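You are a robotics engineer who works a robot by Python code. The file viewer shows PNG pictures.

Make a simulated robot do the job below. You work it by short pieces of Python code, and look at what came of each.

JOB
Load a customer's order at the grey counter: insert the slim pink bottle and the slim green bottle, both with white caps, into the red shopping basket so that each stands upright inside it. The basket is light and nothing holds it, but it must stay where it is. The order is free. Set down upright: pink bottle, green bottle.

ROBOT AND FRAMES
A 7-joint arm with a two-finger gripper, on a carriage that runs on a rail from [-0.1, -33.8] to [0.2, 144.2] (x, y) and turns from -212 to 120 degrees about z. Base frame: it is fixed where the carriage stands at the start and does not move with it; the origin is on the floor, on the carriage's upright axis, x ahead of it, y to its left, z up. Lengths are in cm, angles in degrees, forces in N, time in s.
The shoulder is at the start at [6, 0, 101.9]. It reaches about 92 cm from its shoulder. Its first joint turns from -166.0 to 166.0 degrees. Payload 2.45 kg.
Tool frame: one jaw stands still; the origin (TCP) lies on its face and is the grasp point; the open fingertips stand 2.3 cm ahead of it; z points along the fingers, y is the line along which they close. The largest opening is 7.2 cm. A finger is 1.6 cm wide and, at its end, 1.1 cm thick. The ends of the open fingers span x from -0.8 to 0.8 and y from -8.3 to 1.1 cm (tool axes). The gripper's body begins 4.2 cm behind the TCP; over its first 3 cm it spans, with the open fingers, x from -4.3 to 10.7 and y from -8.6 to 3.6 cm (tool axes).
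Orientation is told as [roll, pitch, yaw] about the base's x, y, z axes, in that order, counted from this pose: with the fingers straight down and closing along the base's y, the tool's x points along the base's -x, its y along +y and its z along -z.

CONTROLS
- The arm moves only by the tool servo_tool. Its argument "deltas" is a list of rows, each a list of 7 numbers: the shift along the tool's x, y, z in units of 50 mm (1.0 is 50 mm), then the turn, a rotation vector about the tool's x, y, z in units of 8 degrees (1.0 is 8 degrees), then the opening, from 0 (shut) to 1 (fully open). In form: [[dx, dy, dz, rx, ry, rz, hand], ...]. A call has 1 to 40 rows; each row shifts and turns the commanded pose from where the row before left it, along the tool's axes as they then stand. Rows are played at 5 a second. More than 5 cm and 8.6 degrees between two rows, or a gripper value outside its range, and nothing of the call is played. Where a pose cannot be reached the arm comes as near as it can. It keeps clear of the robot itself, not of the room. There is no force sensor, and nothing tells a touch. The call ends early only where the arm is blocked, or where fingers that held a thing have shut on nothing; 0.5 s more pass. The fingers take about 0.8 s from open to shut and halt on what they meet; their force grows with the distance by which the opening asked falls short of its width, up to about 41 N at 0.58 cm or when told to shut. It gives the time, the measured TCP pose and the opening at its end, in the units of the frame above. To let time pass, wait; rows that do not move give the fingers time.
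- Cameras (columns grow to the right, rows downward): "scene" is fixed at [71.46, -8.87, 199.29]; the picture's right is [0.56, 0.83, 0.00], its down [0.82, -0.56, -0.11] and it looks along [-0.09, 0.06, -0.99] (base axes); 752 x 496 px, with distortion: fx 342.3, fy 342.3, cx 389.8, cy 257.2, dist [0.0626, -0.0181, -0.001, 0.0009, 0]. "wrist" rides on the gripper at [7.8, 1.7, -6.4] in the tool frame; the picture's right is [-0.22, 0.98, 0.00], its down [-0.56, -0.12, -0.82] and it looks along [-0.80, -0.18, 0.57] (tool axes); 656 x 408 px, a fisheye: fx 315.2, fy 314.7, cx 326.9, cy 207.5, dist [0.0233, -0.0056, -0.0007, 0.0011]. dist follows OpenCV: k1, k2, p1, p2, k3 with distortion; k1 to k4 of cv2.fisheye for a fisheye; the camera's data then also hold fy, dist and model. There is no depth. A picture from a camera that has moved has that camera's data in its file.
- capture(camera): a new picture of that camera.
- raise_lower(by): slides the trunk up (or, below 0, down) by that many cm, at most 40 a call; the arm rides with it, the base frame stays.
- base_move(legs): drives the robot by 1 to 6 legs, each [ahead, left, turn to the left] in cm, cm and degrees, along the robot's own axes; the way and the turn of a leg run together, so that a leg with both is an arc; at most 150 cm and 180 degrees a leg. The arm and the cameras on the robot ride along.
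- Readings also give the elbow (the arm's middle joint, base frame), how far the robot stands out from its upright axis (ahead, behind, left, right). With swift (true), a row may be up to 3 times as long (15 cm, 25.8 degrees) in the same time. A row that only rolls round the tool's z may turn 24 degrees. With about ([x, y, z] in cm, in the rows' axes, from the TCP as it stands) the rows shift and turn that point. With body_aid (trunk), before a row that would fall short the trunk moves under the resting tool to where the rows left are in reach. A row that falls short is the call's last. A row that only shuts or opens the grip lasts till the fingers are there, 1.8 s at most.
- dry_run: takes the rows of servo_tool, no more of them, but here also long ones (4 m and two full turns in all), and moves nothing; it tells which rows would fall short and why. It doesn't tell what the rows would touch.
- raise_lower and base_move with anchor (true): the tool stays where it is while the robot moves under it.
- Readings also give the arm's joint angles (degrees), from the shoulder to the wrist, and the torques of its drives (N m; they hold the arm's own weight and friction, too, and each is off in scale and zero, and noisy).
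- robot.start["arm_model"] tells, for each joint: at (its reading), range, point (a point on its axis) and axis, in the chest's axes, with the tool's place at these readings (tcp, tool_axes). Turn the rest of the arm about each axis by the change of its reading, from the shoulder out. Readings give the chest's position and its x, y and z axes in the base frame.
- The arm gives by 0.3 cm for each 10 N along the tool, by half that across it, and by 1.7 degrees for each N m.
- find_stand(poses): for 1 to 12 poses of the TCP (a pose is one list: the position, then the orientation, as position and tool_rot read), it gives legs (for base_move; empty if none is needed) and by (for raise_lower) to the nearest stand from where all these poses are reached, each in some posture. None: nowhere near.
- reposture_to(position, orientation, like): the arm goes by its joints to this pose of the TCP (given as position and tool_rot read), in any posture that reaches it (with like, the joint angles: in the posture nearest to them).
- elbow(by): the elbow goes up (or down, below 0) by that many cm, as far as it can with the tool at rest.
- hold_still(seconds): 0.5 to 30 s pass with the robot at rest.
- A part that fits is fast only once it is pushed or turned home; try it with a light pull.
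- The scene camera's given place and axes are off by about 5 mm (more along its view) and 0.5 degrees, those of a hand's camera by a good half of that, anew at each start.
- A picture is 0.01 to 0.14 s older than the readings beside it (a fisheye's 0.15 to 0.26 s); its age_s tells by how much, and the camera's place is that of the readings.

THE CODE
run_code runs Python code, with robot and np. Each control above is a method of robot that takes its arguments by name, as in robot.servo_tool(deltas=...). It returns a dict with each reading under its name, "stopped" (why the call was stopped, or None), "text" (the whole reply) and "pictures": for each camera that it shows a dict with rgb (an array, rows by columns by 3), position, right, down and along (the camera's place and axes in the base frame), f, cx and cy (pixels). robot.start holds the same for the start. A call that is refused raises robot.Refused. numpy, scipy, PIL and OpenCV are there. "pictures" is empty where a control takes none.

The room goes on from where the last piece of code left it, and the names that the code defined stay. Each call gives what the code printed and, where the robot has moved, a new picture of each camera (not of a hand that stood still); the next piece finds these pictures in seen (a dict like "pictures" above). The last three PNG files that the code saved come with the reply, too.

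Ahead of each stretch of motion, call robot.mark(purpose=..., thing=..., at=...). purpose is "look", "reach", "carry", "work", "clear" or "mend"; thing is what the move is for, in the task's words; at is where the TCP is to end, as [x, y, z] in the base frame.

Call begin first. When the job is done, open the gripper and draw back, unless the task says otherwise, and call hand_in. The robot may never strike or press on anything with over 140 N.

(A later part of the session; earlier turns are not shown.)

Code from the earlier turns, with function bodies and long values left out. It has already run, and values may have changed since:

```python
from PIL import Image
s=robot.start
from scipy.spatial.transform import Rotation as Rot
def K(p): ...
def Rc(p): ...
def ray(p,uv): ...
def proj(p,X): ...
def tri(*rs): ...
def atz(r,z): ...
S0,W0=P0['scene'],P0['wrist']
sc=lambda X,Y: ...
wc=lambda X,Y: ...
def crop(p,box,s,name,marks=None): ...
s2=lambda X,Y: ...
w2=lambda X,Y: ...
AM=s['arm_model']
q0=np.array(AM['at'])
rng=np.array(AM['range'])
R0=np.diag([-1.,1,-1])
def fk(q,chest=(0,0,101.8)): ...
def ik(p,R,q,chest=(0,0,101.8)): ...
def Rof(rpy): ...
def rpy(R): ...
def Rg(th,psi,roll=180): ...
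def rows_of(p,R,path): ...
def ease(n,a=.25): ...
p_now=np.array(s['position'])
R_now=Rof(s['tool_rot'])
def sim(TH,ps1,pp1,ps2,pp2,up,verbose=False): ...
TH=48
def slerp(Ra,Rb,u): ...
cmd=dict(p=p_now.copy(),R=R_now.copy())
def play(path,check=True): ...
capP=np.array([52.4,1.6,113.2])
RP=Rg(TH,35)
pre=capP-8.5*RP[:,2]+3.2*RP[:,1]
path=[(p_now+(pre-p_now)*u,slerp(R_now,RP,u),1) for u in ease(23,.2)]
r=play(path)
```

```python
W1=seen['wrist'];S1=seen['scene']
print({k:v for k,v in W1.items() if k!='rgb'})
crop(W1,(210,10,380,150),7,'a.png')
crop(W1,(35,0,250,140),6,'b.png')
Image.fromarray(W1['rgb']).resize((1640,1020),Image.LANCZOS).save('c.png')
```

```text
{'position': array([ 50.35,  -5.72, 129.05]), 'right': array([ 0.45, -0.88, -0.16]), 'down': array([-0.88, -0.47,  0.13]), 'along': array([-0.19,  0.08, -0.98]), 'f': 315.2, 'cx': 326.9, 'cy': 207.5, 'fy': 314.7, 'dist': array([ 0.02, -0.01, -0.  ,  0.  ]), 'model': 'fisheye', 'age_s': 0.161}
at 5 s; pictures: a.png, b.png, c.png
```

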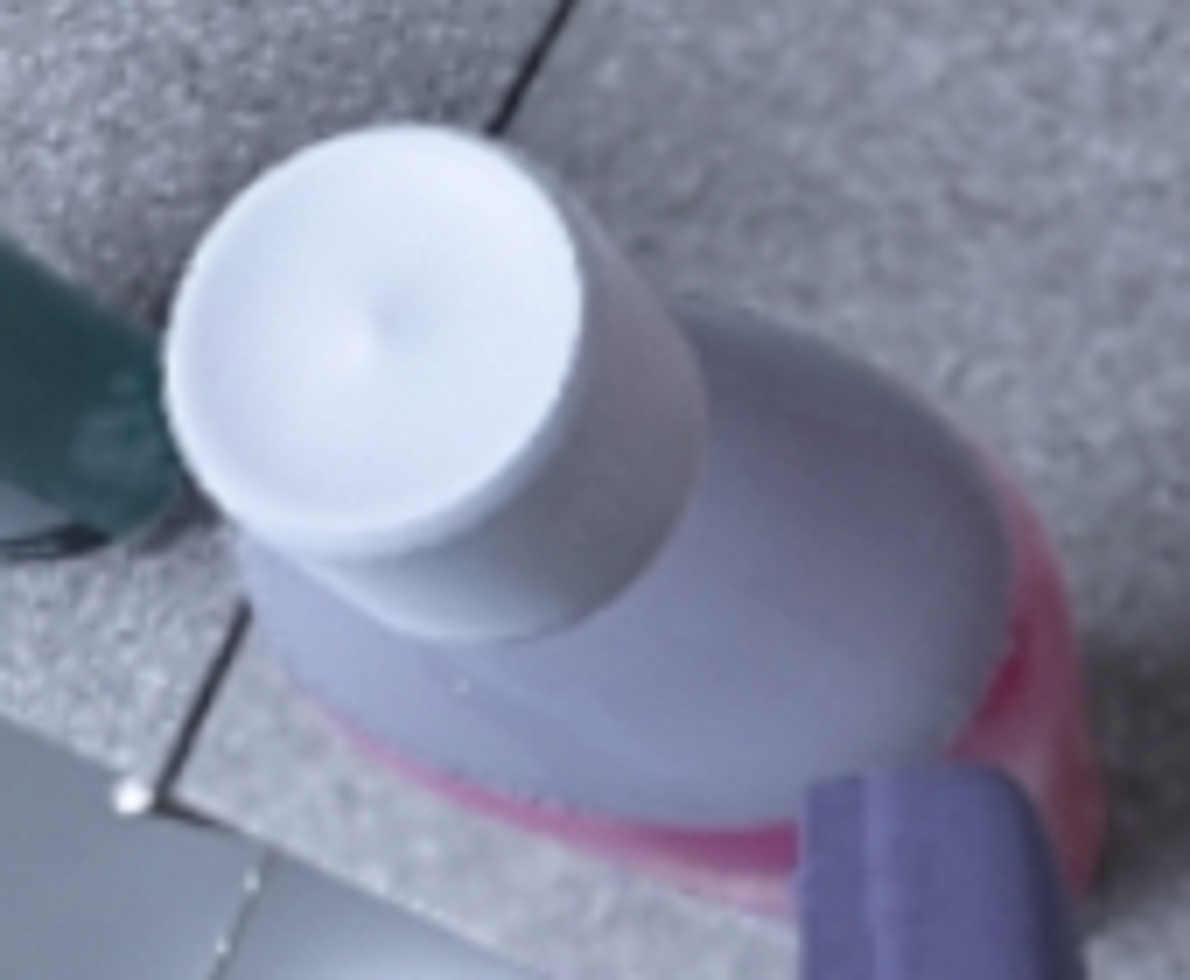

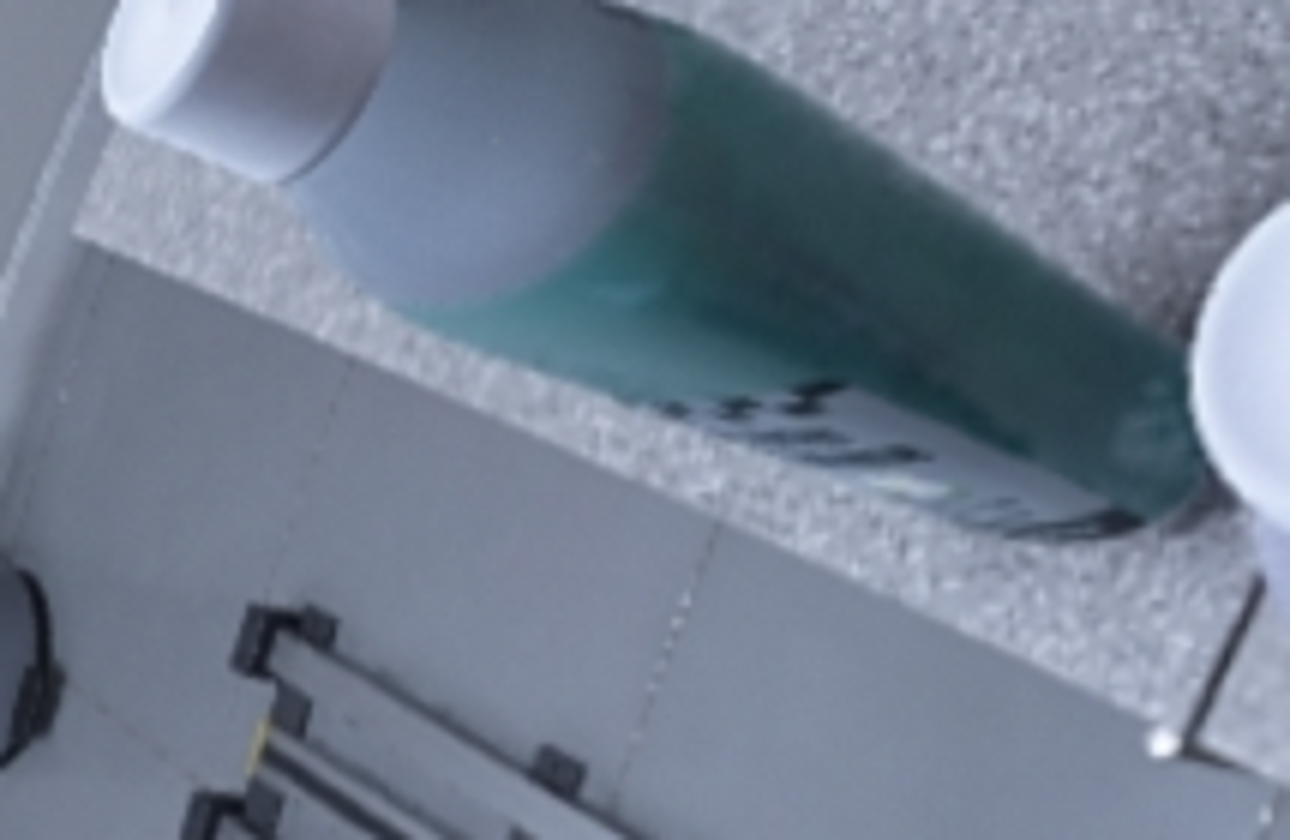

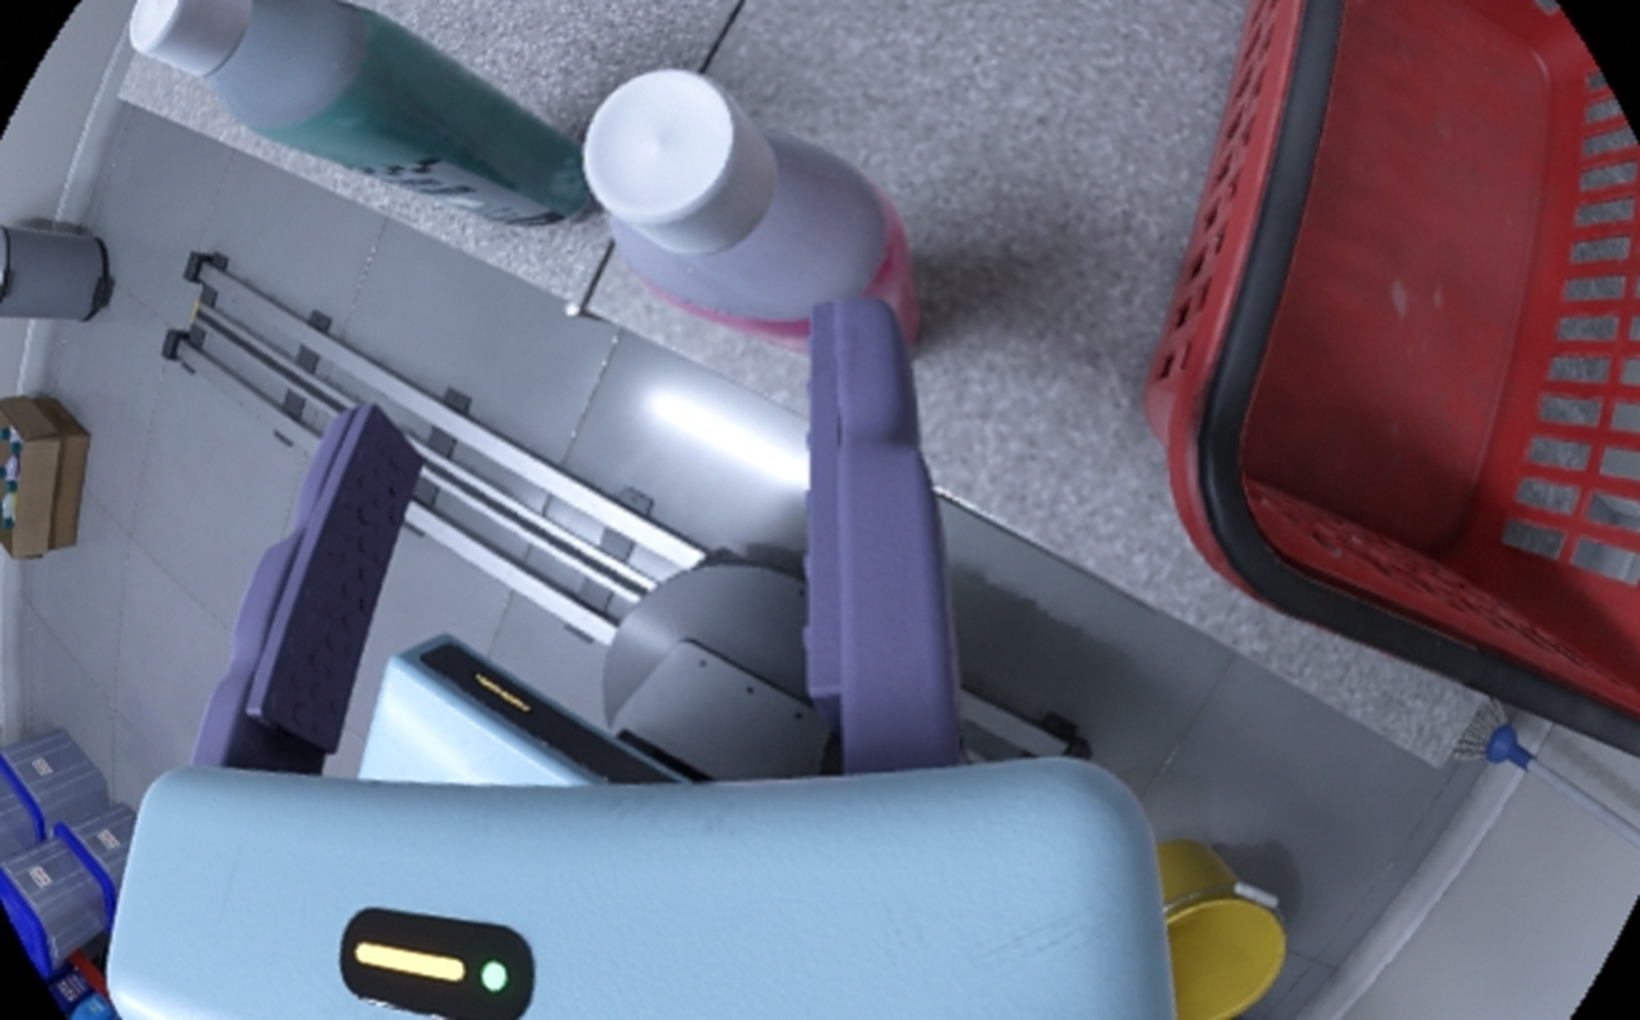

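```python
from scipy.optimize import least_squares
cc=lambda x0,y0,s:(lambda X,Y:(x0+(X+.5)/s-.5,y0+(Y+.5)/s-.5))
a1=cc(210,10,7);b1=cc(35,0,6)
views={'S':S0,'W0':W0,'W1':W1}
obs={'pink':{'S':s2(254,608),'W0':w2(943,1135),'W1':a1(376,338)},
 'green':{'S':s2(900,165),'W1':b1(160,35)},
 'corner':{'S':sc(92,660),'W0':wc(413,150),'W1':wc(1438,767)},
 'seamF':{'S':s2(522,447),'W1':a1(160,802)},
 'seamB':{'S':sc(1115,838),'W0':wc(1275,548)},
 'cornerL':{'S':(553,97),'W1':b1(75,232)},
 'speck':{'S':sc(437,756),'W1':wc(1400,295)},
 'h1':{'S':sc(583,607),'W0':wc(1143,620)},'h2':{'S':sc(673,708),'W0':wc(1145,680)},'h3':{'S':sc(240,918),'W0':wc(612,703)},'h4':{'S':sc(330,1027),'W0':wc(686,748)},
 'mop':{'S':(181,383),'W0':wc(232,116),'W1':wc(1503,745)}}
for n,o in obs.items(): print(n,*tri(*[ray(views[k],v) for k,v in o.items()]))
print('pink W only',*tri(ray(W0,obs['pink']['W0']),ray(W1,obs['pink']['W1'])))
# fingertips
ft=np.array([[.8,0,2.3],[.8,-7.2,2.3],[-.8,-7.2,2.3]]);fuv=np.array([wc(812,306),wc(376,403),wc(424,460)])
ftw=p_now+ft@R_now.T
print(proj(W0,ftw),fuv)
def adj(p,x):
    q=dict(p);R=Rc(p);q['position']=p['position']+R@x[:3];R2=R@Rot.from_rotvec(np.radians(x[3:6])).as_matrix()
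    q['right'],q['down'],q['along']=R2.T;return q
def bundle():
    names=list(obs);X0=np.array([tri(*[ray(views[k],v) for k,v in obs[n].items()])[0] for n in names])
    wk=[k for k in views if k[0]=='W'];nw=len(wk)
    def cams(x):
        V={k:adj(v,x[:6]) for k,v in views.items() if k[0]=='S'}
        for i,k in enumerate(wk): V[k]=adj(views[k],x[6:12]+x[12+6*i:18+6*i])
        return V
    def res(x):
        V=cams(x);X=x[12+6*nw:].reshape(-1,3)
        r=[x[:6]/[.5,.5,.9,.5,.5,.5],x[6:12]/[.3,.3,.4,.3,.3,.3],x[12:12+6*nw]/np.tile([.07]*3+[.15]*3,nw)]
        for n,Xi in zip(names,X):
            for k,uv in obs[n].items(): r.append((proj(V[k],Xi)[0]-uv)/(.6 if k[0]=='S' else 1.))
        r.append((proj(adj(W0,x[6:12]),ftw)-fuv).ravel()/4)
        return np.concatenate(r)
    o=least_squares(res,np.r_[np.zeros(12+6*nw),X0.ravel()],loss='soft_l1')
    print('cost',o.cost,'S',o.x[:6],'W',o.x[6:12])
    X=dict(zip(names,o.x[12+6*nw:].reshape(-1,3)))
    for n in names: print(n,X[n])
    return cams(o.x),X,o.x[:6],o.x[6:12]
V,X,xS,xW=bundle()
def circ(c,r,n=24): t=np.linspace(0,2*np.pi,n,endpoint=False); return np.array(c)+r*np.c_[np.cos(t),np.sin(t),0*t]
c=X['pink']
pts=np.vstack([circ(c,1.55),circ(c-[0,0,3.5],1.65)])
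crop(W1,(210,10,380,150),7,'a.png',proj(V['W1'],pts));crop(W0,(550,130,640,215),10,'b.png',proj(V['W0'],pts))
```

```text
pink [ 52.55   1.39 114.85] [0.59, 0.52, 0.23]
green [ 52.37  20.67 115.51] [0.38, 0.38]
corner [ 46.69 -45.58  86.22] [0.35, 0.23, 0.13]
seamF [47.26 14.25 89.5 ] [0.48, 0.48]
seamB [104.14  15.03  87.15] [0.81, 0.81]
cornerL [47.53 72.79 89.1 ] [0.51, 0.51]
speck [ 69.1  -26.33  87.35] [0.63, 0.63]
h1 [ 66.63  -9.75 111.  ] [0.4, 0.4]
h2 [ 75.18  -8.47 110.72] [0.53, 0.53]
h3 [ 70.79 -38.35 110.87] [0.28, 0.28]
h4 [ 79.47 -37.2  110.74] [0.36, 0.36]
mop [  49.8  -118.32   20.31] [0.68, 0.16, 0.52]
pink W only [ 52.63   1.93 114.59] [0.21, 0.21]
[[318.59 123.67]
 [157.31 159.09]
 [176.45 181.77]] [[324.5 122.1]
 [150.1 160.9]
 [169.3 183.7]]
cost 5.827422418538727 S [-0.02  0.01 -0.35  0.35  0.45 -0.34] W [-0.09 -0.12  0.57 -0.05  0.16  0.1 ]
pink [ 52.62   1.64 114.46]
green [ 52.09  21.96 114.38]
corner [ 46.81 -44.58  86.91]
seamF [46.59 15.98 85.92]
seamB [104.57  15.82  86.77]
cornerL [46.87 76.41 86.56]
speck [ 68.99 -25.55  87.56]
h1 [ 66.73  -9.42 110.71]
h2 [ 75.33  -8.07 110.4 ]
h3 [ 70.83 -37.9  110.53]
h4 [ 79.57 -36.78 110.35]
mop [  50.1  -114.81   23.22]
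at 5 s; pictures: a.png, b.png
```

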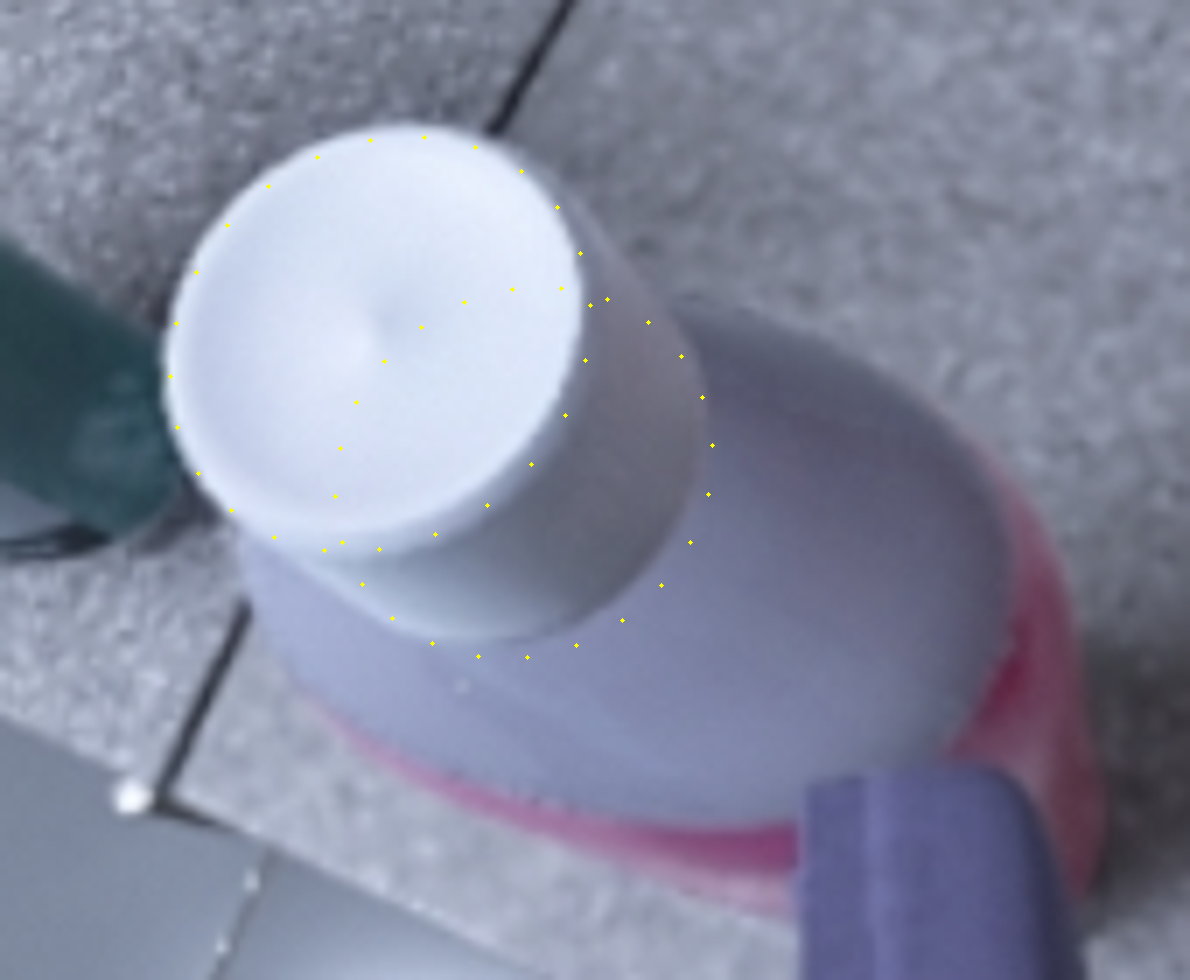

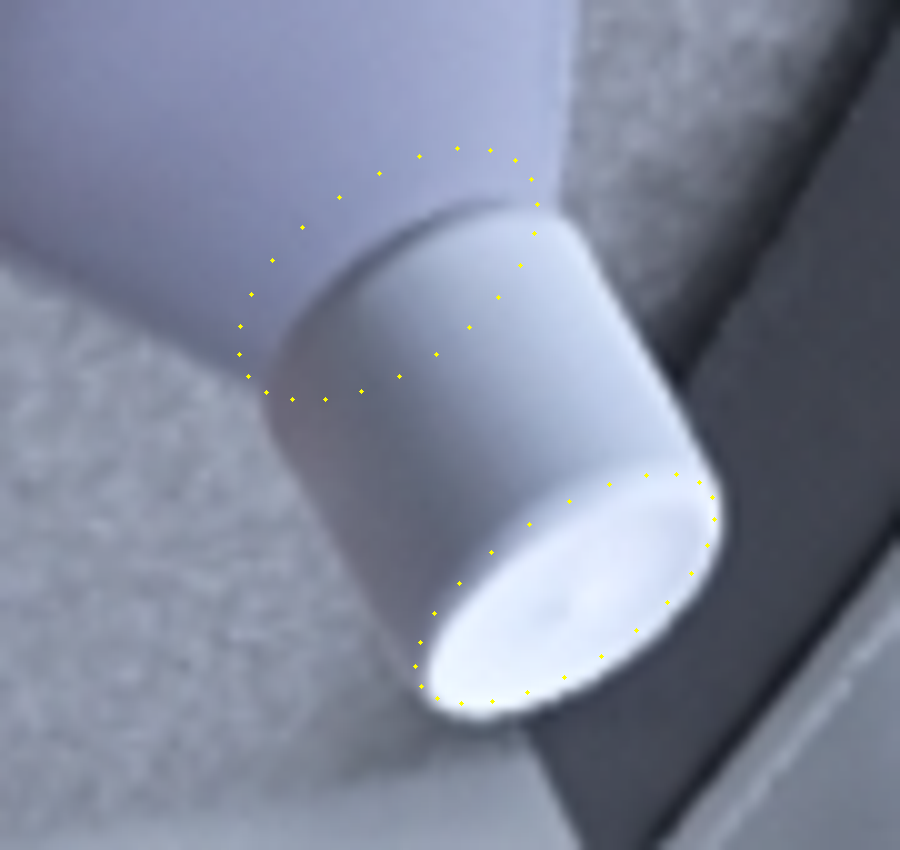

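```python
def sync(r,w=.5):
    cmd['p']=cmd['p']*(1-w)+w*np.array(r['position']);cmd['R']=slerp(cmd['R'],Rof(r['tool_rot']),w)
sync(r,.6)
capP=np.array([52.65,1.7,113.0])
gP=capP-.6*RP[:,2]+2.0*RP[:,1]
pa,Ra=cmd['p'].copy(),cmd['R'].copy()
path=[(pa+(gP-pa)*u,slerp(Ra,RP,u),1-.25*u) for u in ease(7,.35)]
robot.mark(purpose='reach',thing='pink bottle',at=gP.tolist())
r=play(path)
```

```text
time: 6.8
position: [53.5, -0.3, 113.28]
tool_rot: [-0.2, 48.1, -145.2]
width: 5.44
joint angles: [-30.7, 10.6, -48.7, 119.2, 59.7, 52.3, 64.1]
joint torques: [-0.05, -10.76, -1.31, -7.48, 0.66, 0.7, -0.01]
elbow: [16.01, 2.51, 141.28]
joints allow a turn about the tool's z of: [120.0, -240.0]
trunk travel left (down, up): [-50.2, 8.8]
robot x, y, heading: [-0.42, 0.26, -0.1]
stands out: [56.7, 22.8, 165.2, 54.9]
chest position: [0.01, 0.01, 101.81]
chest axes: [[1.0, 0.0, -0.0001], [0.0, 1.0, 0.0], [0.0001, 0.0, 1.0]]
stopped None | aim [ 53.43  -0.19 113.4 ] [   0.   48. -145.]
at 7 s; pictures: scene, wrist
```

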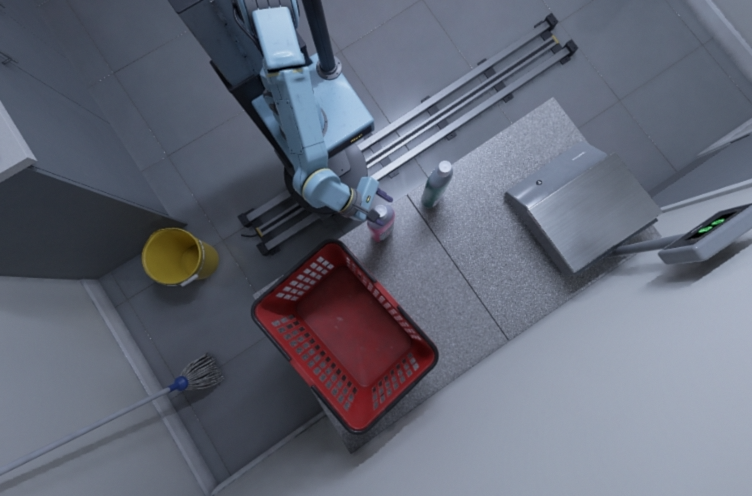

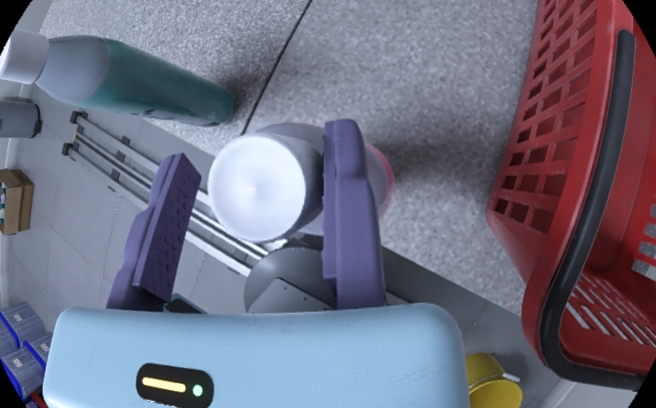

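```python
W2=seen['wrist'];A2=adj(W2,xW)
c=X['pink']
pts=np.vstack([circ(c,1.55),circ(c-[0,0,3.0],1.68)])
crop(W2,(160,100,400,280),6,'a.png',proj(A2,pts))
print(tri(ray(A2,(254,187.5)),ray(V['W1'],obs['pink']['W1']),ray(V['W0'],obs['pink']['W0'])))
Rm=Rof(r['tool_rot']);print(Rm.T@(atz(ray(A2,(254,187.5)),114.5)-[0,0,1.5]-r['position']))
```

```text
(array([ 52.64,   1.66, 114.43]), [0.03, 0.02, 0.05])
[ 0.08 -2.04  0.51]
at 7 s; pictures: a.png
```

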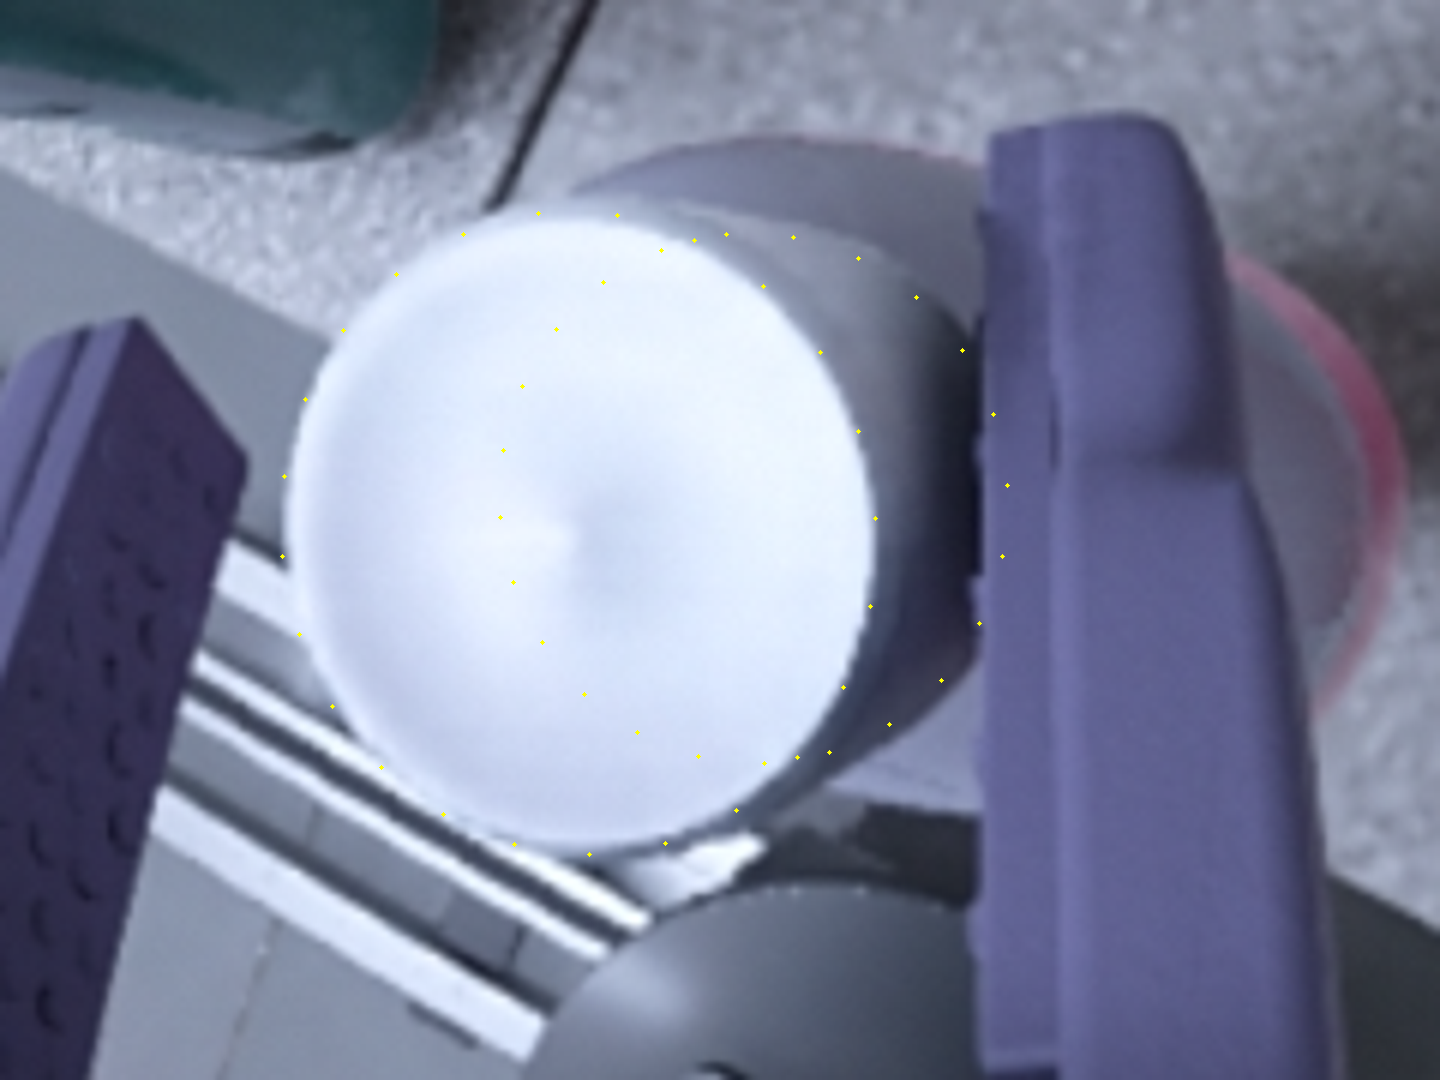

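```python
sync(r,.5)
g=cmd['p']-.27*cmd['R'][:,1]
robot.mark(purpose='reach',thing='pink bottle',at=g.tolist())
r=play([(g,cmd['R'],.58),(g,cmd['R'],.48),(g,cmd['R'],0)])
rGraspP=r
```

```text
time: 7.8
position: [53.36, -0.06, 113.3]
tool_rot: [-0.1, 48.1, -145.2]
width: 3.16
joint angles: [-31.3, 9.9, -48.6, 119.8, 59.9, 51.4, 64.4]
joint torques: [-0.53, -10.08, -1.04, -7.21, 0.67, 0.83, -0.04]
elbow: [15.68, 2.54, 141.43]
joints allow a turn about the tool's z of: [120.0, -240.0]
trunk travel left (down, up): [-50.2, 8.8]
robot x, y, heading: [-0.42, 0.26, -0.1]
stands out: [56.4, 22.8, 165.2, 54.9]
chest position: [0.01, -0.0, 101.81]
chest axes: [[1.0, 0.0, -0.0001], [0.0, 1.0, 0.0001], [0.0001, -0.0001, 1.0]]
stopped None | aim [ 53.31  -0.03 113.34] [  -0.1    48.05 -145.1 ]
at 8 s; pictures: scene, wrist
```

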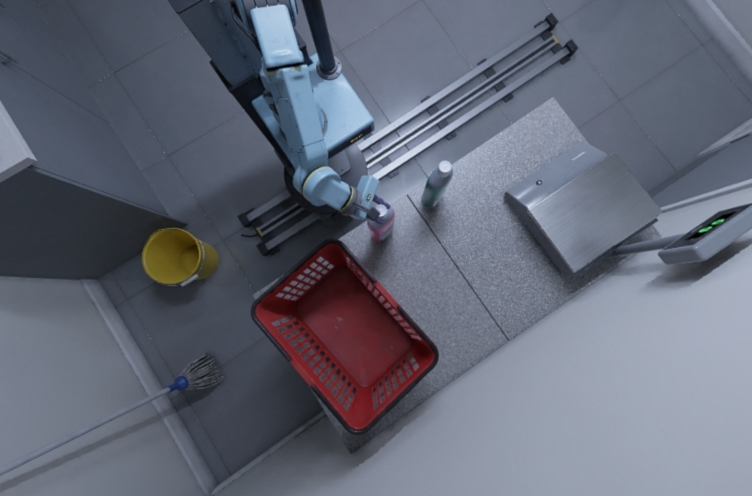

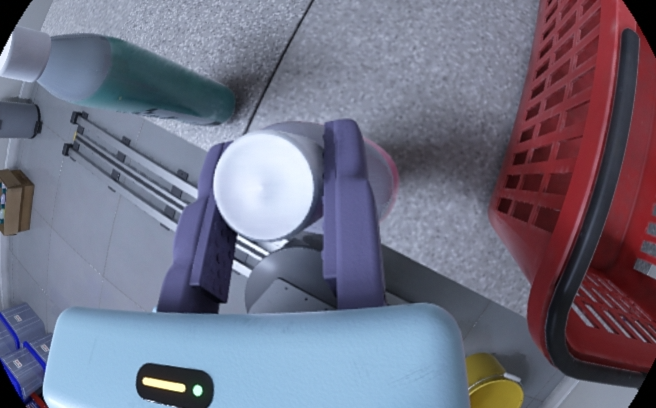

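```python
from scipy.interpolate import BSpline
W3=seen['wrist']
SA=V['S']
floor=np.array([atz(ray(SA,sc(*a)),87.2) for a in [(255,715),(455,535),(735,858),(535,1040)]])
rim=np.array([atz(ray(SA,sc(*a)),110.6) for a in [(65,715),(412,412),(855,905),(510,1240)]])
print(floor,floor.mean(0));print(rim,rim.mean(0))
rimpts=np.vstack([a+(b-a)*np.linspace(0,1,60)[:,None] for a,b in zip(rim,np.roll(rim,-1,0))]);rimpts[:,2]=111.2
inner=rimpts.copy();inner[:,:2]=rim.mean(0)[:2]+(rimpts[:,:2]-rim.mean(0)[:2])*.89
rimpts=np.vstack([rimpts,inner])
def spline(C,n,a=.2,k=3):
    C=np.array(C,float);m=len(C);k=min(k,m-1)
    b=BSpline(np.r_[[0]*k,np.linspace(0,1,m-k+1),[1]*k],C,k)
    t=np.linspace(0,1,800);P=b(t);L=np.r_[0,np.cumsum(np.linalg.norm(np.diff(P[:,:3],axis=0),axis=1))]
    return b(np.interp(ease(n,a)*L[-1],L,t))
def clear(c):
    dr=np.maximum(0,np.linalg.norm(rimpts[:,:2]-c[:2],axis=1)-4.5);dz=np.maximum(0,c[2]-26.4-rimpts[:,2])
    return np.hypot(dr,dz).min()
off=np.array([0,-1.65,.55])
cap0=cmd['p']+cmd['R']@off;print(cap0)
C=[[*cap0,35],[cap0[0],cap0[1],122,35],[53,1.5,134,28],[53.5,0,141.3,20],[57.5,-11,141.3,10],[61,-22,141.3,2],[66,-24.3,134,2],[75,-23.2,125,8],[75.5,-23.2,119,10],[75.5,-23.2,115.5,10]]
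P=spline(C,32)
path=[(w[:3]-Rg(TH,w[3])@off,Rg(TH,w[3]),0) for w in P]
q=np.array(r['joint angles'])
for w,(p,R,h) in zip(P,path):
    q,e=ik(p,R,q);print(w,round(clear(w),1),q.round(),round(e,2))
print(robot.dry_run(deltas=rows_of(cmd['p'],cmd['R'],path))['text'])
```

```text
[[ 57.88 -36.12  87.2 ]
 [ 54.63 -14.84  87.2 ]
 [ 88.92 -10.42  87.2 ]
 [ 91.54 -31.31  87.2 ]] [ 73.24 -23.17  87.2 ]
[[ 54.   -40.31 110.6 ]
 [ 49.76 -11.5  110.6 ]
 [ 91.88  -5.46 110.6 ]
 [ 96.14 -34.24 110.6 ]] [ 72.94 -22.88 110.6 ]
[ 52.7    1.56 112.98]
[ 52.7    1.56 113.22  35.  ] 8.0 [-31.  10. -49. 119.  59.  52.  65.] 0.01
[ 52.7    1.56 113.94  34.99] 8.0 [-32.   9. -49. 118.  57.  52.  67.] 0.0
[ 52.7    1.56 115.14  34.93] 8.0 [-33.   8. -49. 117.  54.  52.  71.] 0.0
[ 52.71   1.56 116.82  34.78] 8.0 [-34.   7. -50. 115.  50.  52.  75.] 0.0
[ 52.72   1.55 118.99  34.45] 8.0 [-35.   5. -50. 112.  46.  52.  81.] 0.0
[ 52.75   1.54 121.63  33.81] 8.0 [-37.   3. -51. 109.  40.  53.  88.] 0.0
[ 52.8    1.51 124.71  32.74] 7.9 [-38.   1. -51. 105.  33.  55.  95.] 0.0
[ 52.87   1.45 127.79  31.26] 7.9 [-39.   0. -50. 100.  27.  57. 102.] 0.0
[ 52.96   1.34 130.86  29.37] 7.8 [-39.  -0. -50.  95.  21.  60. 109.] 0.0
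[ 53.08   1.13 133.93  27.11] 7.5 [-39.  -0. -50.  90.  16.  63. 114.] 0.01
[ 53.29   0.62 136.95  24.36] 7.0 [-39.   0. -50.  84.  12.  68. 118.] 0.01
[ 53.82  -0.86 139.55  20.81] 5.8 [-37.   3. -52.  78.  11.  73. 120.] 0.0
[ 54.76  -3.47 140.8   17.3 ] 4.2 [-33.   6. -54.  73.  13.  77. 118.] 0.0
[ 55.79  -6.34 141.2   14.39] 3.6 [-28.   9. -56.  69.  16.  81. 115.] 0.0
[ 56.81  -9.24 141.29  11.8 ] 3.7 [-22.  13. -57.  66.  19.  84. 112.] 0.01
[ 57.81 -12.16 141.3    9.4 ] 3.7 [-16.  16. -57.  62.  22.  87. 110.] 0.01
[ 58.81 -15.07 141.23   7.14] 3.6 [ -9.  20. -57.  58.  25.  90. 108.] 0.0
[ 59.91 -17.92 140.94   5.06] 3.7 [ -3.  23. -56.  54.  28.  92. 107.] 0.0
[ 61.25 -20.55 140.08   3.33] 4.1 [  2.  27. -56.  50.  30.  94. 107.] 0.0
[ 62.9  -22.43 138.33   2.39] 4.6 [  5.  30. -55.  49.  33.  92. 107.] 0.0
[ 64.73 -23.38 136.06   2.38] 6.2 [  6.  32. -54.  49.  36.  90. 106.] 0.0
[ 66.68 -23.73 133.7    3.  ] 8.1 [  6.  35. -53.  49.  38.  87. 106.] 0.0
[ 68.72 -23.79 131.4    4.03] 8.2 [  7.  37. -52.  49.  41.  85. 105.] 0.0
[ 70.74 -23.68 129.08   5.28] 8.0 [  8.  40. -51.  48.  43.  84. 105.] 0.0
[ 72.61 -23.5  126.64   6.64] 7.9 [  8.  43. -49.  47.  45.  82. 104.] 0.0
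[ 74.13 -23.33 123.98   7.99] 7.8 [  8.  45. -48.  47.  47.  80. 102.] 0.0
[ 74.96 -23.24 121.47   8.99] 7.8 [  8.  46. -47.  49.  49.  77. 100.] 0.0
[ 75.33 -23.21 119.34   9.59] 7.8 [  8.  46. -46.  52.  51.  75.  98.] 0.0
[ 75.46 -23.2  117.66   9.87] 7.8 [  7.  47. -45.  55.  52.  73.  96.] 0.0
[ 75.49 -23.2  116.46   9.97] 7.8 [  7.  47. -44.  57.  54.  72.  95.] 0.0
[ 75.5  -23.2  115.74  10.  ] 7.8 [  7.  47. -44.  58.  54.  71.  94.] 0.01
[ 75.5 -23.2 115.5  10. ] 7.8 [  7.  47. -44.  58.  55.  70.  93.] 0.0
every row is in reach
at 8 s; pictures: scene, wrist
```

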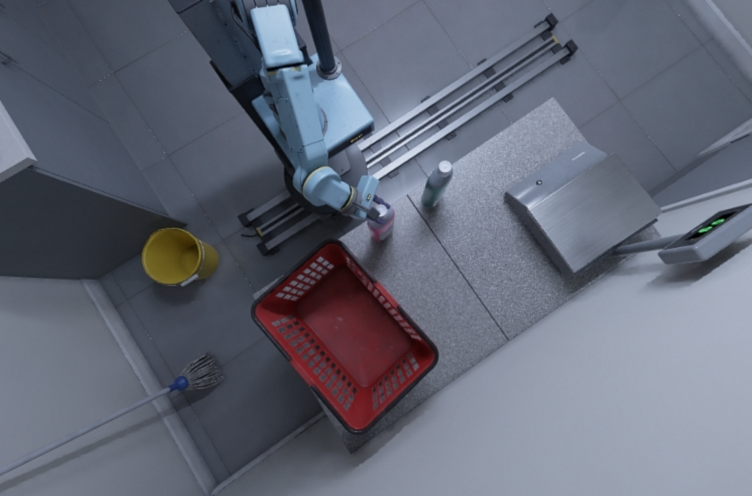

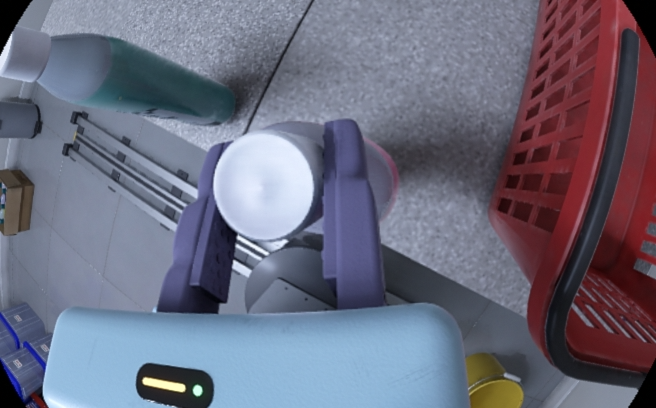

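```python
robot.mark(purpose='carry',thing='pink bottle',at=path[-1][0].tolist())
r=play(path,check=False)
```

```text
time: 15.3
position: [75.49, -24.77, 115.86]
tool_rot: [0.0, 47.7, -170.4]
width: 3.12
joint angles: [6.6, 46.8, -44.0, 58.6, 54.4, 69.9, 93.9]
joint torques: [-0.49, -30.19, -5.19, -10.24, 1.67, 0.31, 0.12]
elbow: [36.86, -6.38, 127.59]
joints allow a turn about the tool's z of: [80.0, -320.0]
trunk travel left (down, up): [-50.2, 8.8]
robot x, y, heading: [-0.42, 0.26, -0.1]
stands out: [77.7, 22.8, 165.2, 54.9]
chest position: [0.03, -0.0, 101.8]
chest axes: [[1.0, 0.0, -0.0004], [0.0, 1.0, 0.0001], [0.0004, -0.0001, 1.0]]
stopped None | aim [ 75.38 -24.9  115.87] [   0.   48. -170.]
at 15 s; pictures: scene, wrist
```

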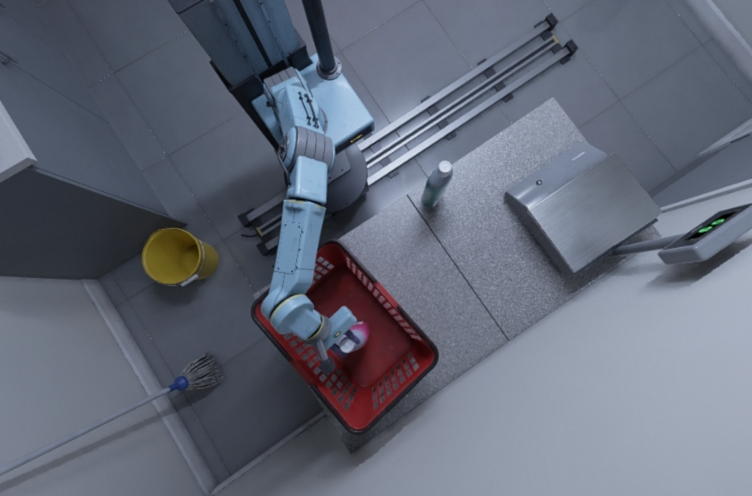

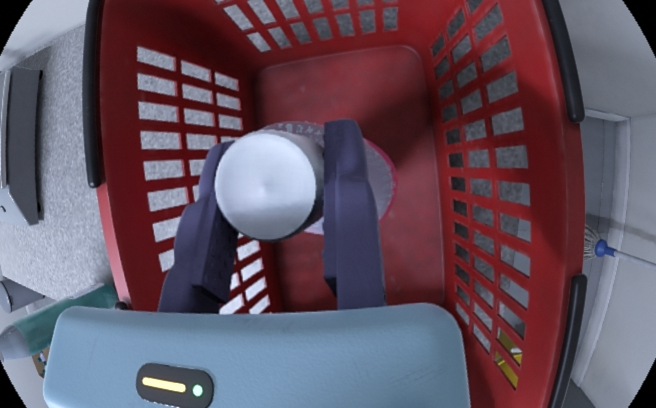

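```python
W4=seen['wrist'];S4=seen['scene']
sync(r,.5)
def setdown(r,z1,zmin,thing):
    t0=np.array(r['joint torques']);pa=cmd['p'].copy();pb=pa.copy();pb[2]=z1
    robot.mark(purpose='carry',thing=thing,at=pb.tolist())
    r=play([(pa+(pb-pa)*u,cmd['R'],0) for u in (.3,.65,.88,1)],check=False)
    while True:
        dt=np.array(r['joint torques'])-t0;print('dT',dt)
        if (dt[3]>2.0 and dt[1]>4) or cmd['p'][2]-.25<zmin-1e-6: return r
        r=play([(cmd['p']-[0,0,.25],cmd['R'],0)],check=False)
r=setdown(r,113.65,113.6,'pink bottle')
```

```text
time: 16.3
position: [75.35, -24.99, 113.64]
tool_rot: [-0.1, 47.9, -170.4]
width: 3.12
joint angles: [6.4, 47.0, -42.8, 61.7, 56.7, 67.4, 91.4]
joint torques: [0.33, -28.81, -4.78, -8.66, 1.48, 0.21, 0.02]
elbow: [37.37, -5.91, 127.4]
joints allow a turn about the tool's z of: [90.0, -320.0]
trunk travel left (down, up): [-50.2, 8.8]
robot x, y, heading: [-0.42, 0.26, -0.1]
stands out: [77.7, 22.8, 165.2, 54.9]
chest position: [0.02, -0.0, 101.81]
chest axes: [[1.0, 0.0, -0.0003], [0.0, 1.0, 0.0001], [0.0003, -0.0001, 1.0]]
stopped None | aim [ 75.44 -24.83 113.65] [  -0.     47.85 -170.2 ]
dT [ 0.82  1.38  0.41  1.58 -0.19 -0.1  -0.1 ]
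at 16 s; pictures: scene, wrist
```

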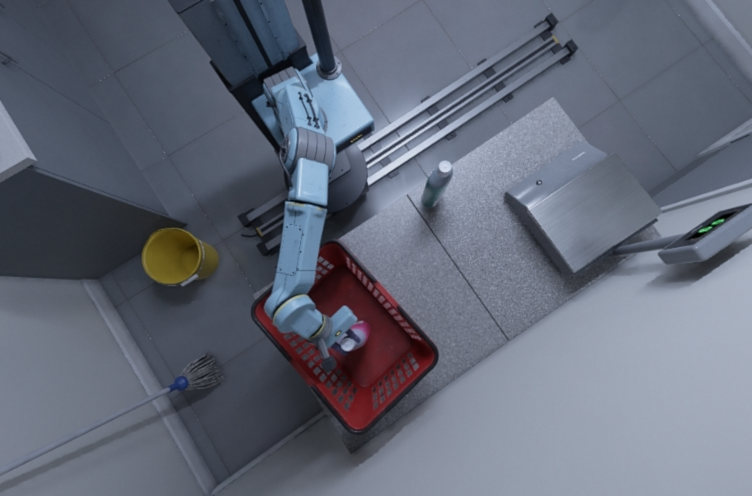

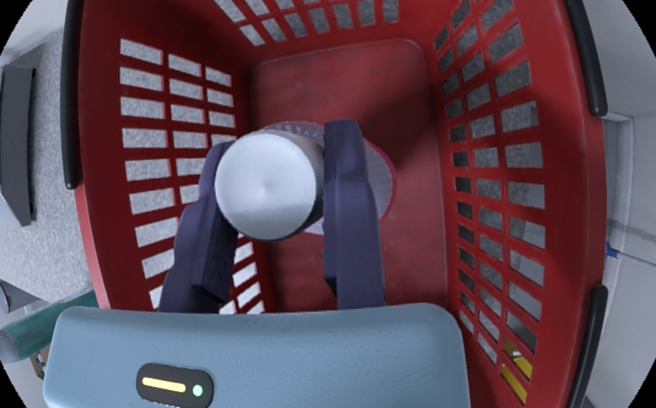

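```python
pb=cmd['p']-[0,0,.25]
robot.mark(purpose='carry',thing='pink bottle',at=pb.tolist())
r=play([(pb,cmd['R'],0)],check=False)
```

```text
time: 16.8
position: [75.08, -24.91, 113.72]
tool_rot: [0.1, 48.1, -170.3]
width: 3.12
joint angles: [6.3, 46.8, -42.6, 62.3, 57.1, 66.9, 91.0]
joint torques: [0.36, -23.14, -3.93, -5.91, 0.51, 0.23, 0.05]
elbow: [36.74, -6.22, 127.78]
joints allow a turn about the tool's z of: [90.0, -320.0]
trunk travel left (down, up): [-50.2, 8.8]
robot x, y, heading: [-0.42, 0.26, -0.1]
stands out: [77.6, 22.8, 165.2, 54.9]
chest position: [-0.02, 0.03, 101.82]
chest axes: [[1.0, 0.0001, 0.0002], [-0.0001, 1.0, -0.0002], [-0.0002, 0.0002, 1.0]]
stopped None | aim [ 75.44 -24.83 113.4 ] [  -0.     47.85 -170.2 ]
at 17 s; pictures: scene, wrist
```

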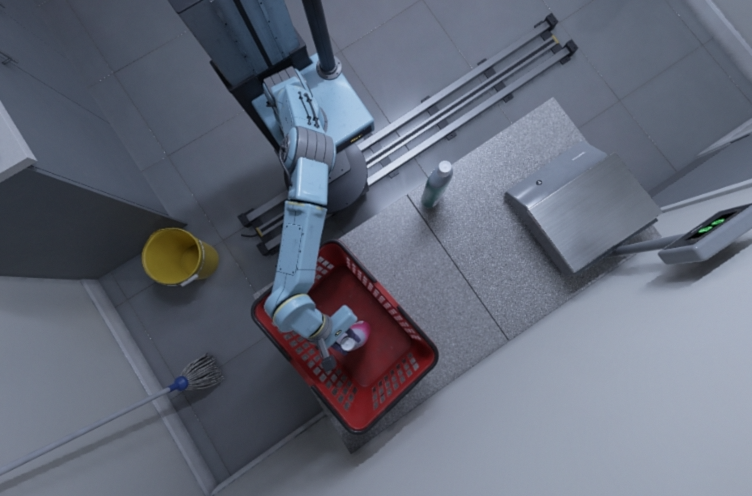

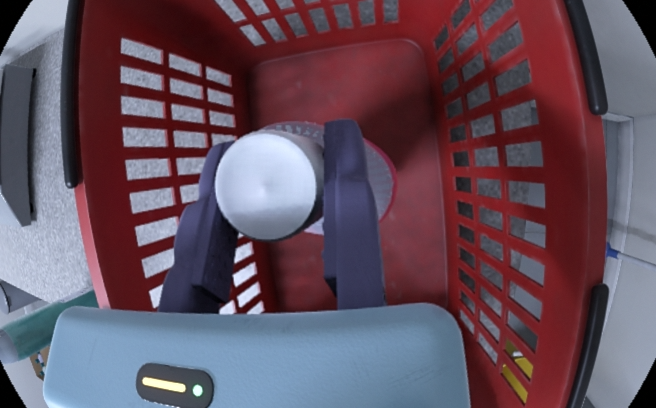

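```python
pa,Ra=cmd['p'].copy(),cmd['R'].copy()
y,z=Ra[:,1],Ra[:,2]
path=[(pa,Ra,.5),(pa+.1*y,Ra,.62),(pa+.5*y,Ra,.75)]+[(pa+(.7+.3*u)*y-7.5*u*z,Ra,.8) for u in ease(5,.35)]
robot.mark(purpose='clear',thing='pink bottle',at=path[-1][0].tolist())
r=play(path)
W5=robot.capture(camera='wrist')['pictures']['wrist'];crop(W5,(0,0,656,408),2,'a.png')
if r['stopped'] is None:
    sync(r,.7)
    capG=X['green']-[0,0,1.45];RG=Rg(TH,53)
    pre=capG-8.5*RG[:,2]+2.8*RG[:,1]
    pa,Ra=cmd['p'].copy(),cmd['R'].copy()
    path=[(pa+(pre-pa)*u+np.array([0,0,1.2])*np.sin(np.pi*u),slerp(Ra,RG,u),.8) for u in ease(14,.25)]
    robot.mark(purpose='reach',thing='green bottle',at=pre.tolist())
    r=play(path)
```

```text
time: 19.6
position: [69.9, -26.8, 118.38]
tool_rot: [0.2, 48.3, -170.2]
width: 5.8
joint angles: [7.5, 39.4, -43.3, 67.8, 52.3, 71.0, 87.6]
joint torques: [0.01, -22.18, -3.84, -7.59, 0.79, 0.34, 0.03]
elbow: [33.5, -6.11, 131.51]
joints allow a turn about the tool's z of: [90.0, -320.0]
trunk travel left (down, up): [-50.2, 8.8]
robot x, y, heading: [-0.42, 0.26, -0.1]
stands out: [72.4, 22.8, 165.2, 54.9]
chest position: [0.01, -0.0, 101.8]
chest axes: [[1.0, 0.0, -0.0001], [0.0, 1.0, 0.0001], [0.0001, -0.0001, 1.0]]
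stopped None | aim [ 70.13 -26.76 118.43] [  -0.     47.85 -170.2 ]
time: 22.9
position: [50.58, 15.17, 118.8]
tool_rot: [0.2, 47.8, -126.8]
width: 5.8
joint angles: [-30.6, 3.5, -24.7, 113.6, 44.4, 48.6, 83.0]
joint torques: [-0.68, -10.78, -0.2, -7.54, 0.76, 0.29, 0.02]
elbow: [11.89, 1.6, 142.52]
joints allow a turn about the tool's z of: [90.0, -250.0]
trunk travel left (down, up): [-50.2, 8.8]
robot x, y, heading: [-0.42, 0.26, -0.1]
stands out: [54.3, 22.8, 165.2, 54.9]
chest position: [-0.01, 0.01, 101.8]
chest axes: [[1.0, 0.0, 0.0001], [0.0, 1.0, 0.0], [-0.0001, 0.0, 1.0]]
stopped None | aim [ 50.53  15.23 118.62] [   0.   48. -127.]
at 23 s; pictures: scene, wrist, a.png
```

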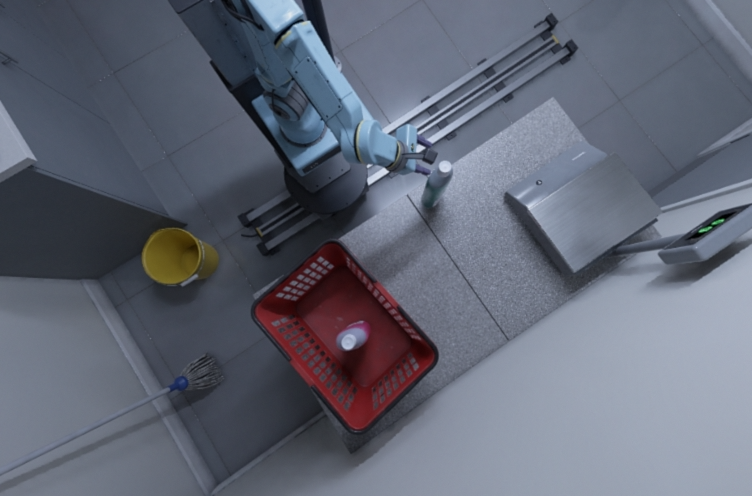

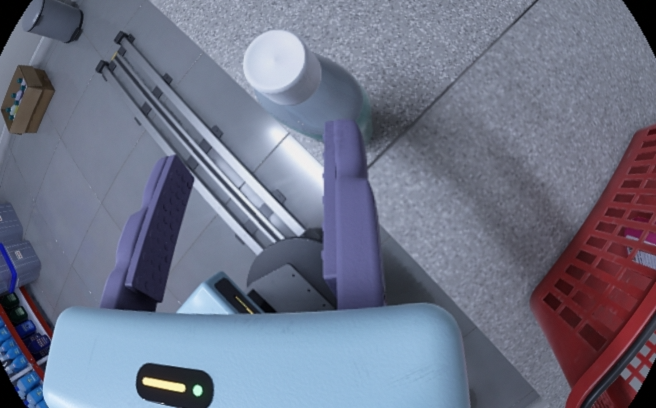

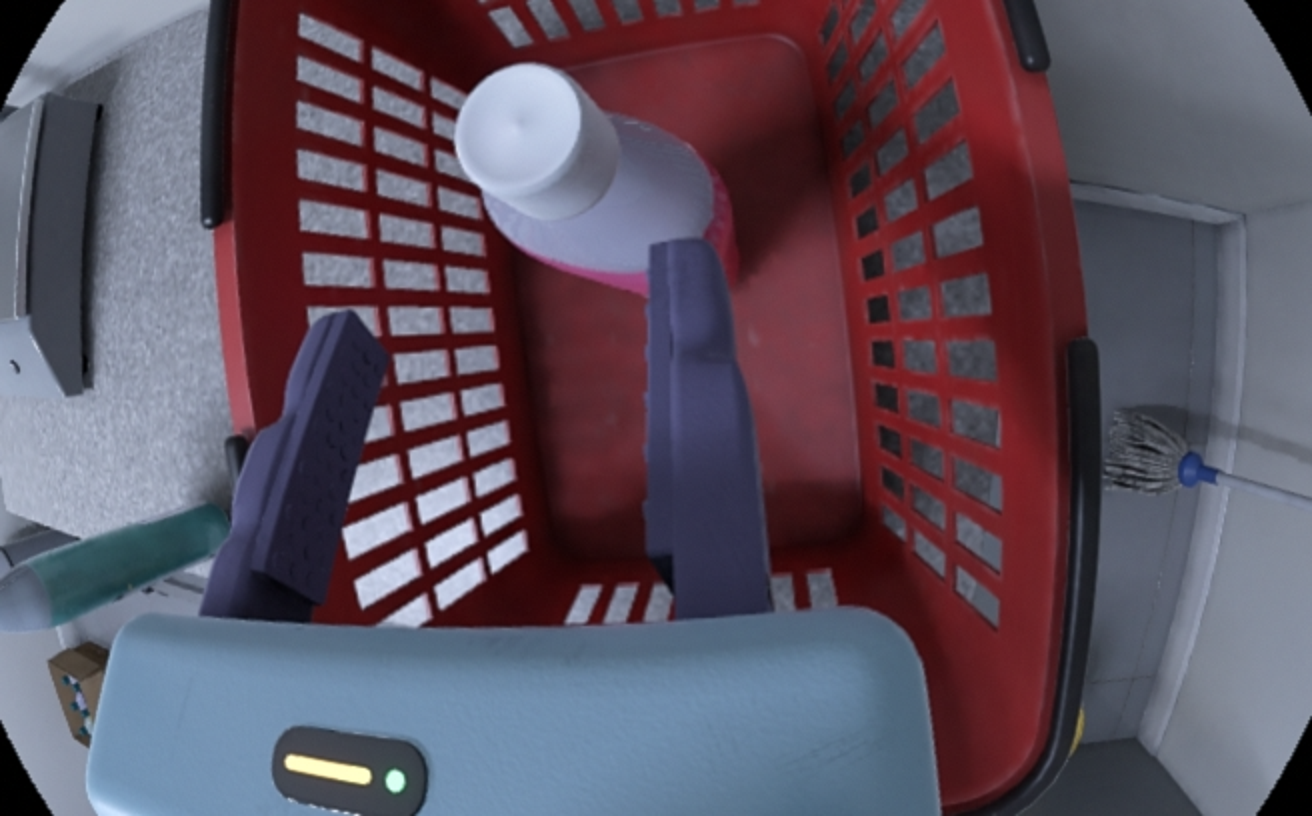

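```python
W6=seen['wrist'];S6=seen['scene'];A6=adj(W6,xW)
cG,e=tri(ray(A6,(273.5,61)),ray(V['W1'],obs['green']['W1']),ray(SA,obs['green']['S']));print(cG,e)
cG=atz(ray(A6,(273.5,61)),cG[2]);print(cG)
pts=np.vstack([circ(cG,1.55),circ(cG-[0,0,3.0],1.68),cG[None]])
crop(W6,(220,10,390,150),7,'a.png',proj(A6,pts))
crop(W3,(0,0,250,140),5,'b.png',proj(adj(W3,xW),pts))
cP,e=tri(ray(adj(W5,xW),(259.5,63.5)),ray(SA,(348,342)));print('pink',cP,e)
crop(S6,(230,130,530,470),4,'c.png',proj(SA,np.vstack([rim,floor,circ([64.3,-24.5,87.2],4.4)])))
```

```text
[ 52.17  21.72 114.46] [0.23, 0.13, 0.19]
[ 52.23  21.46 114.46]
pink [ 75.41 -22.88 114.72] [0.04, 0.04]
at 23 s; pictures: a.png, b.png, c.png
```

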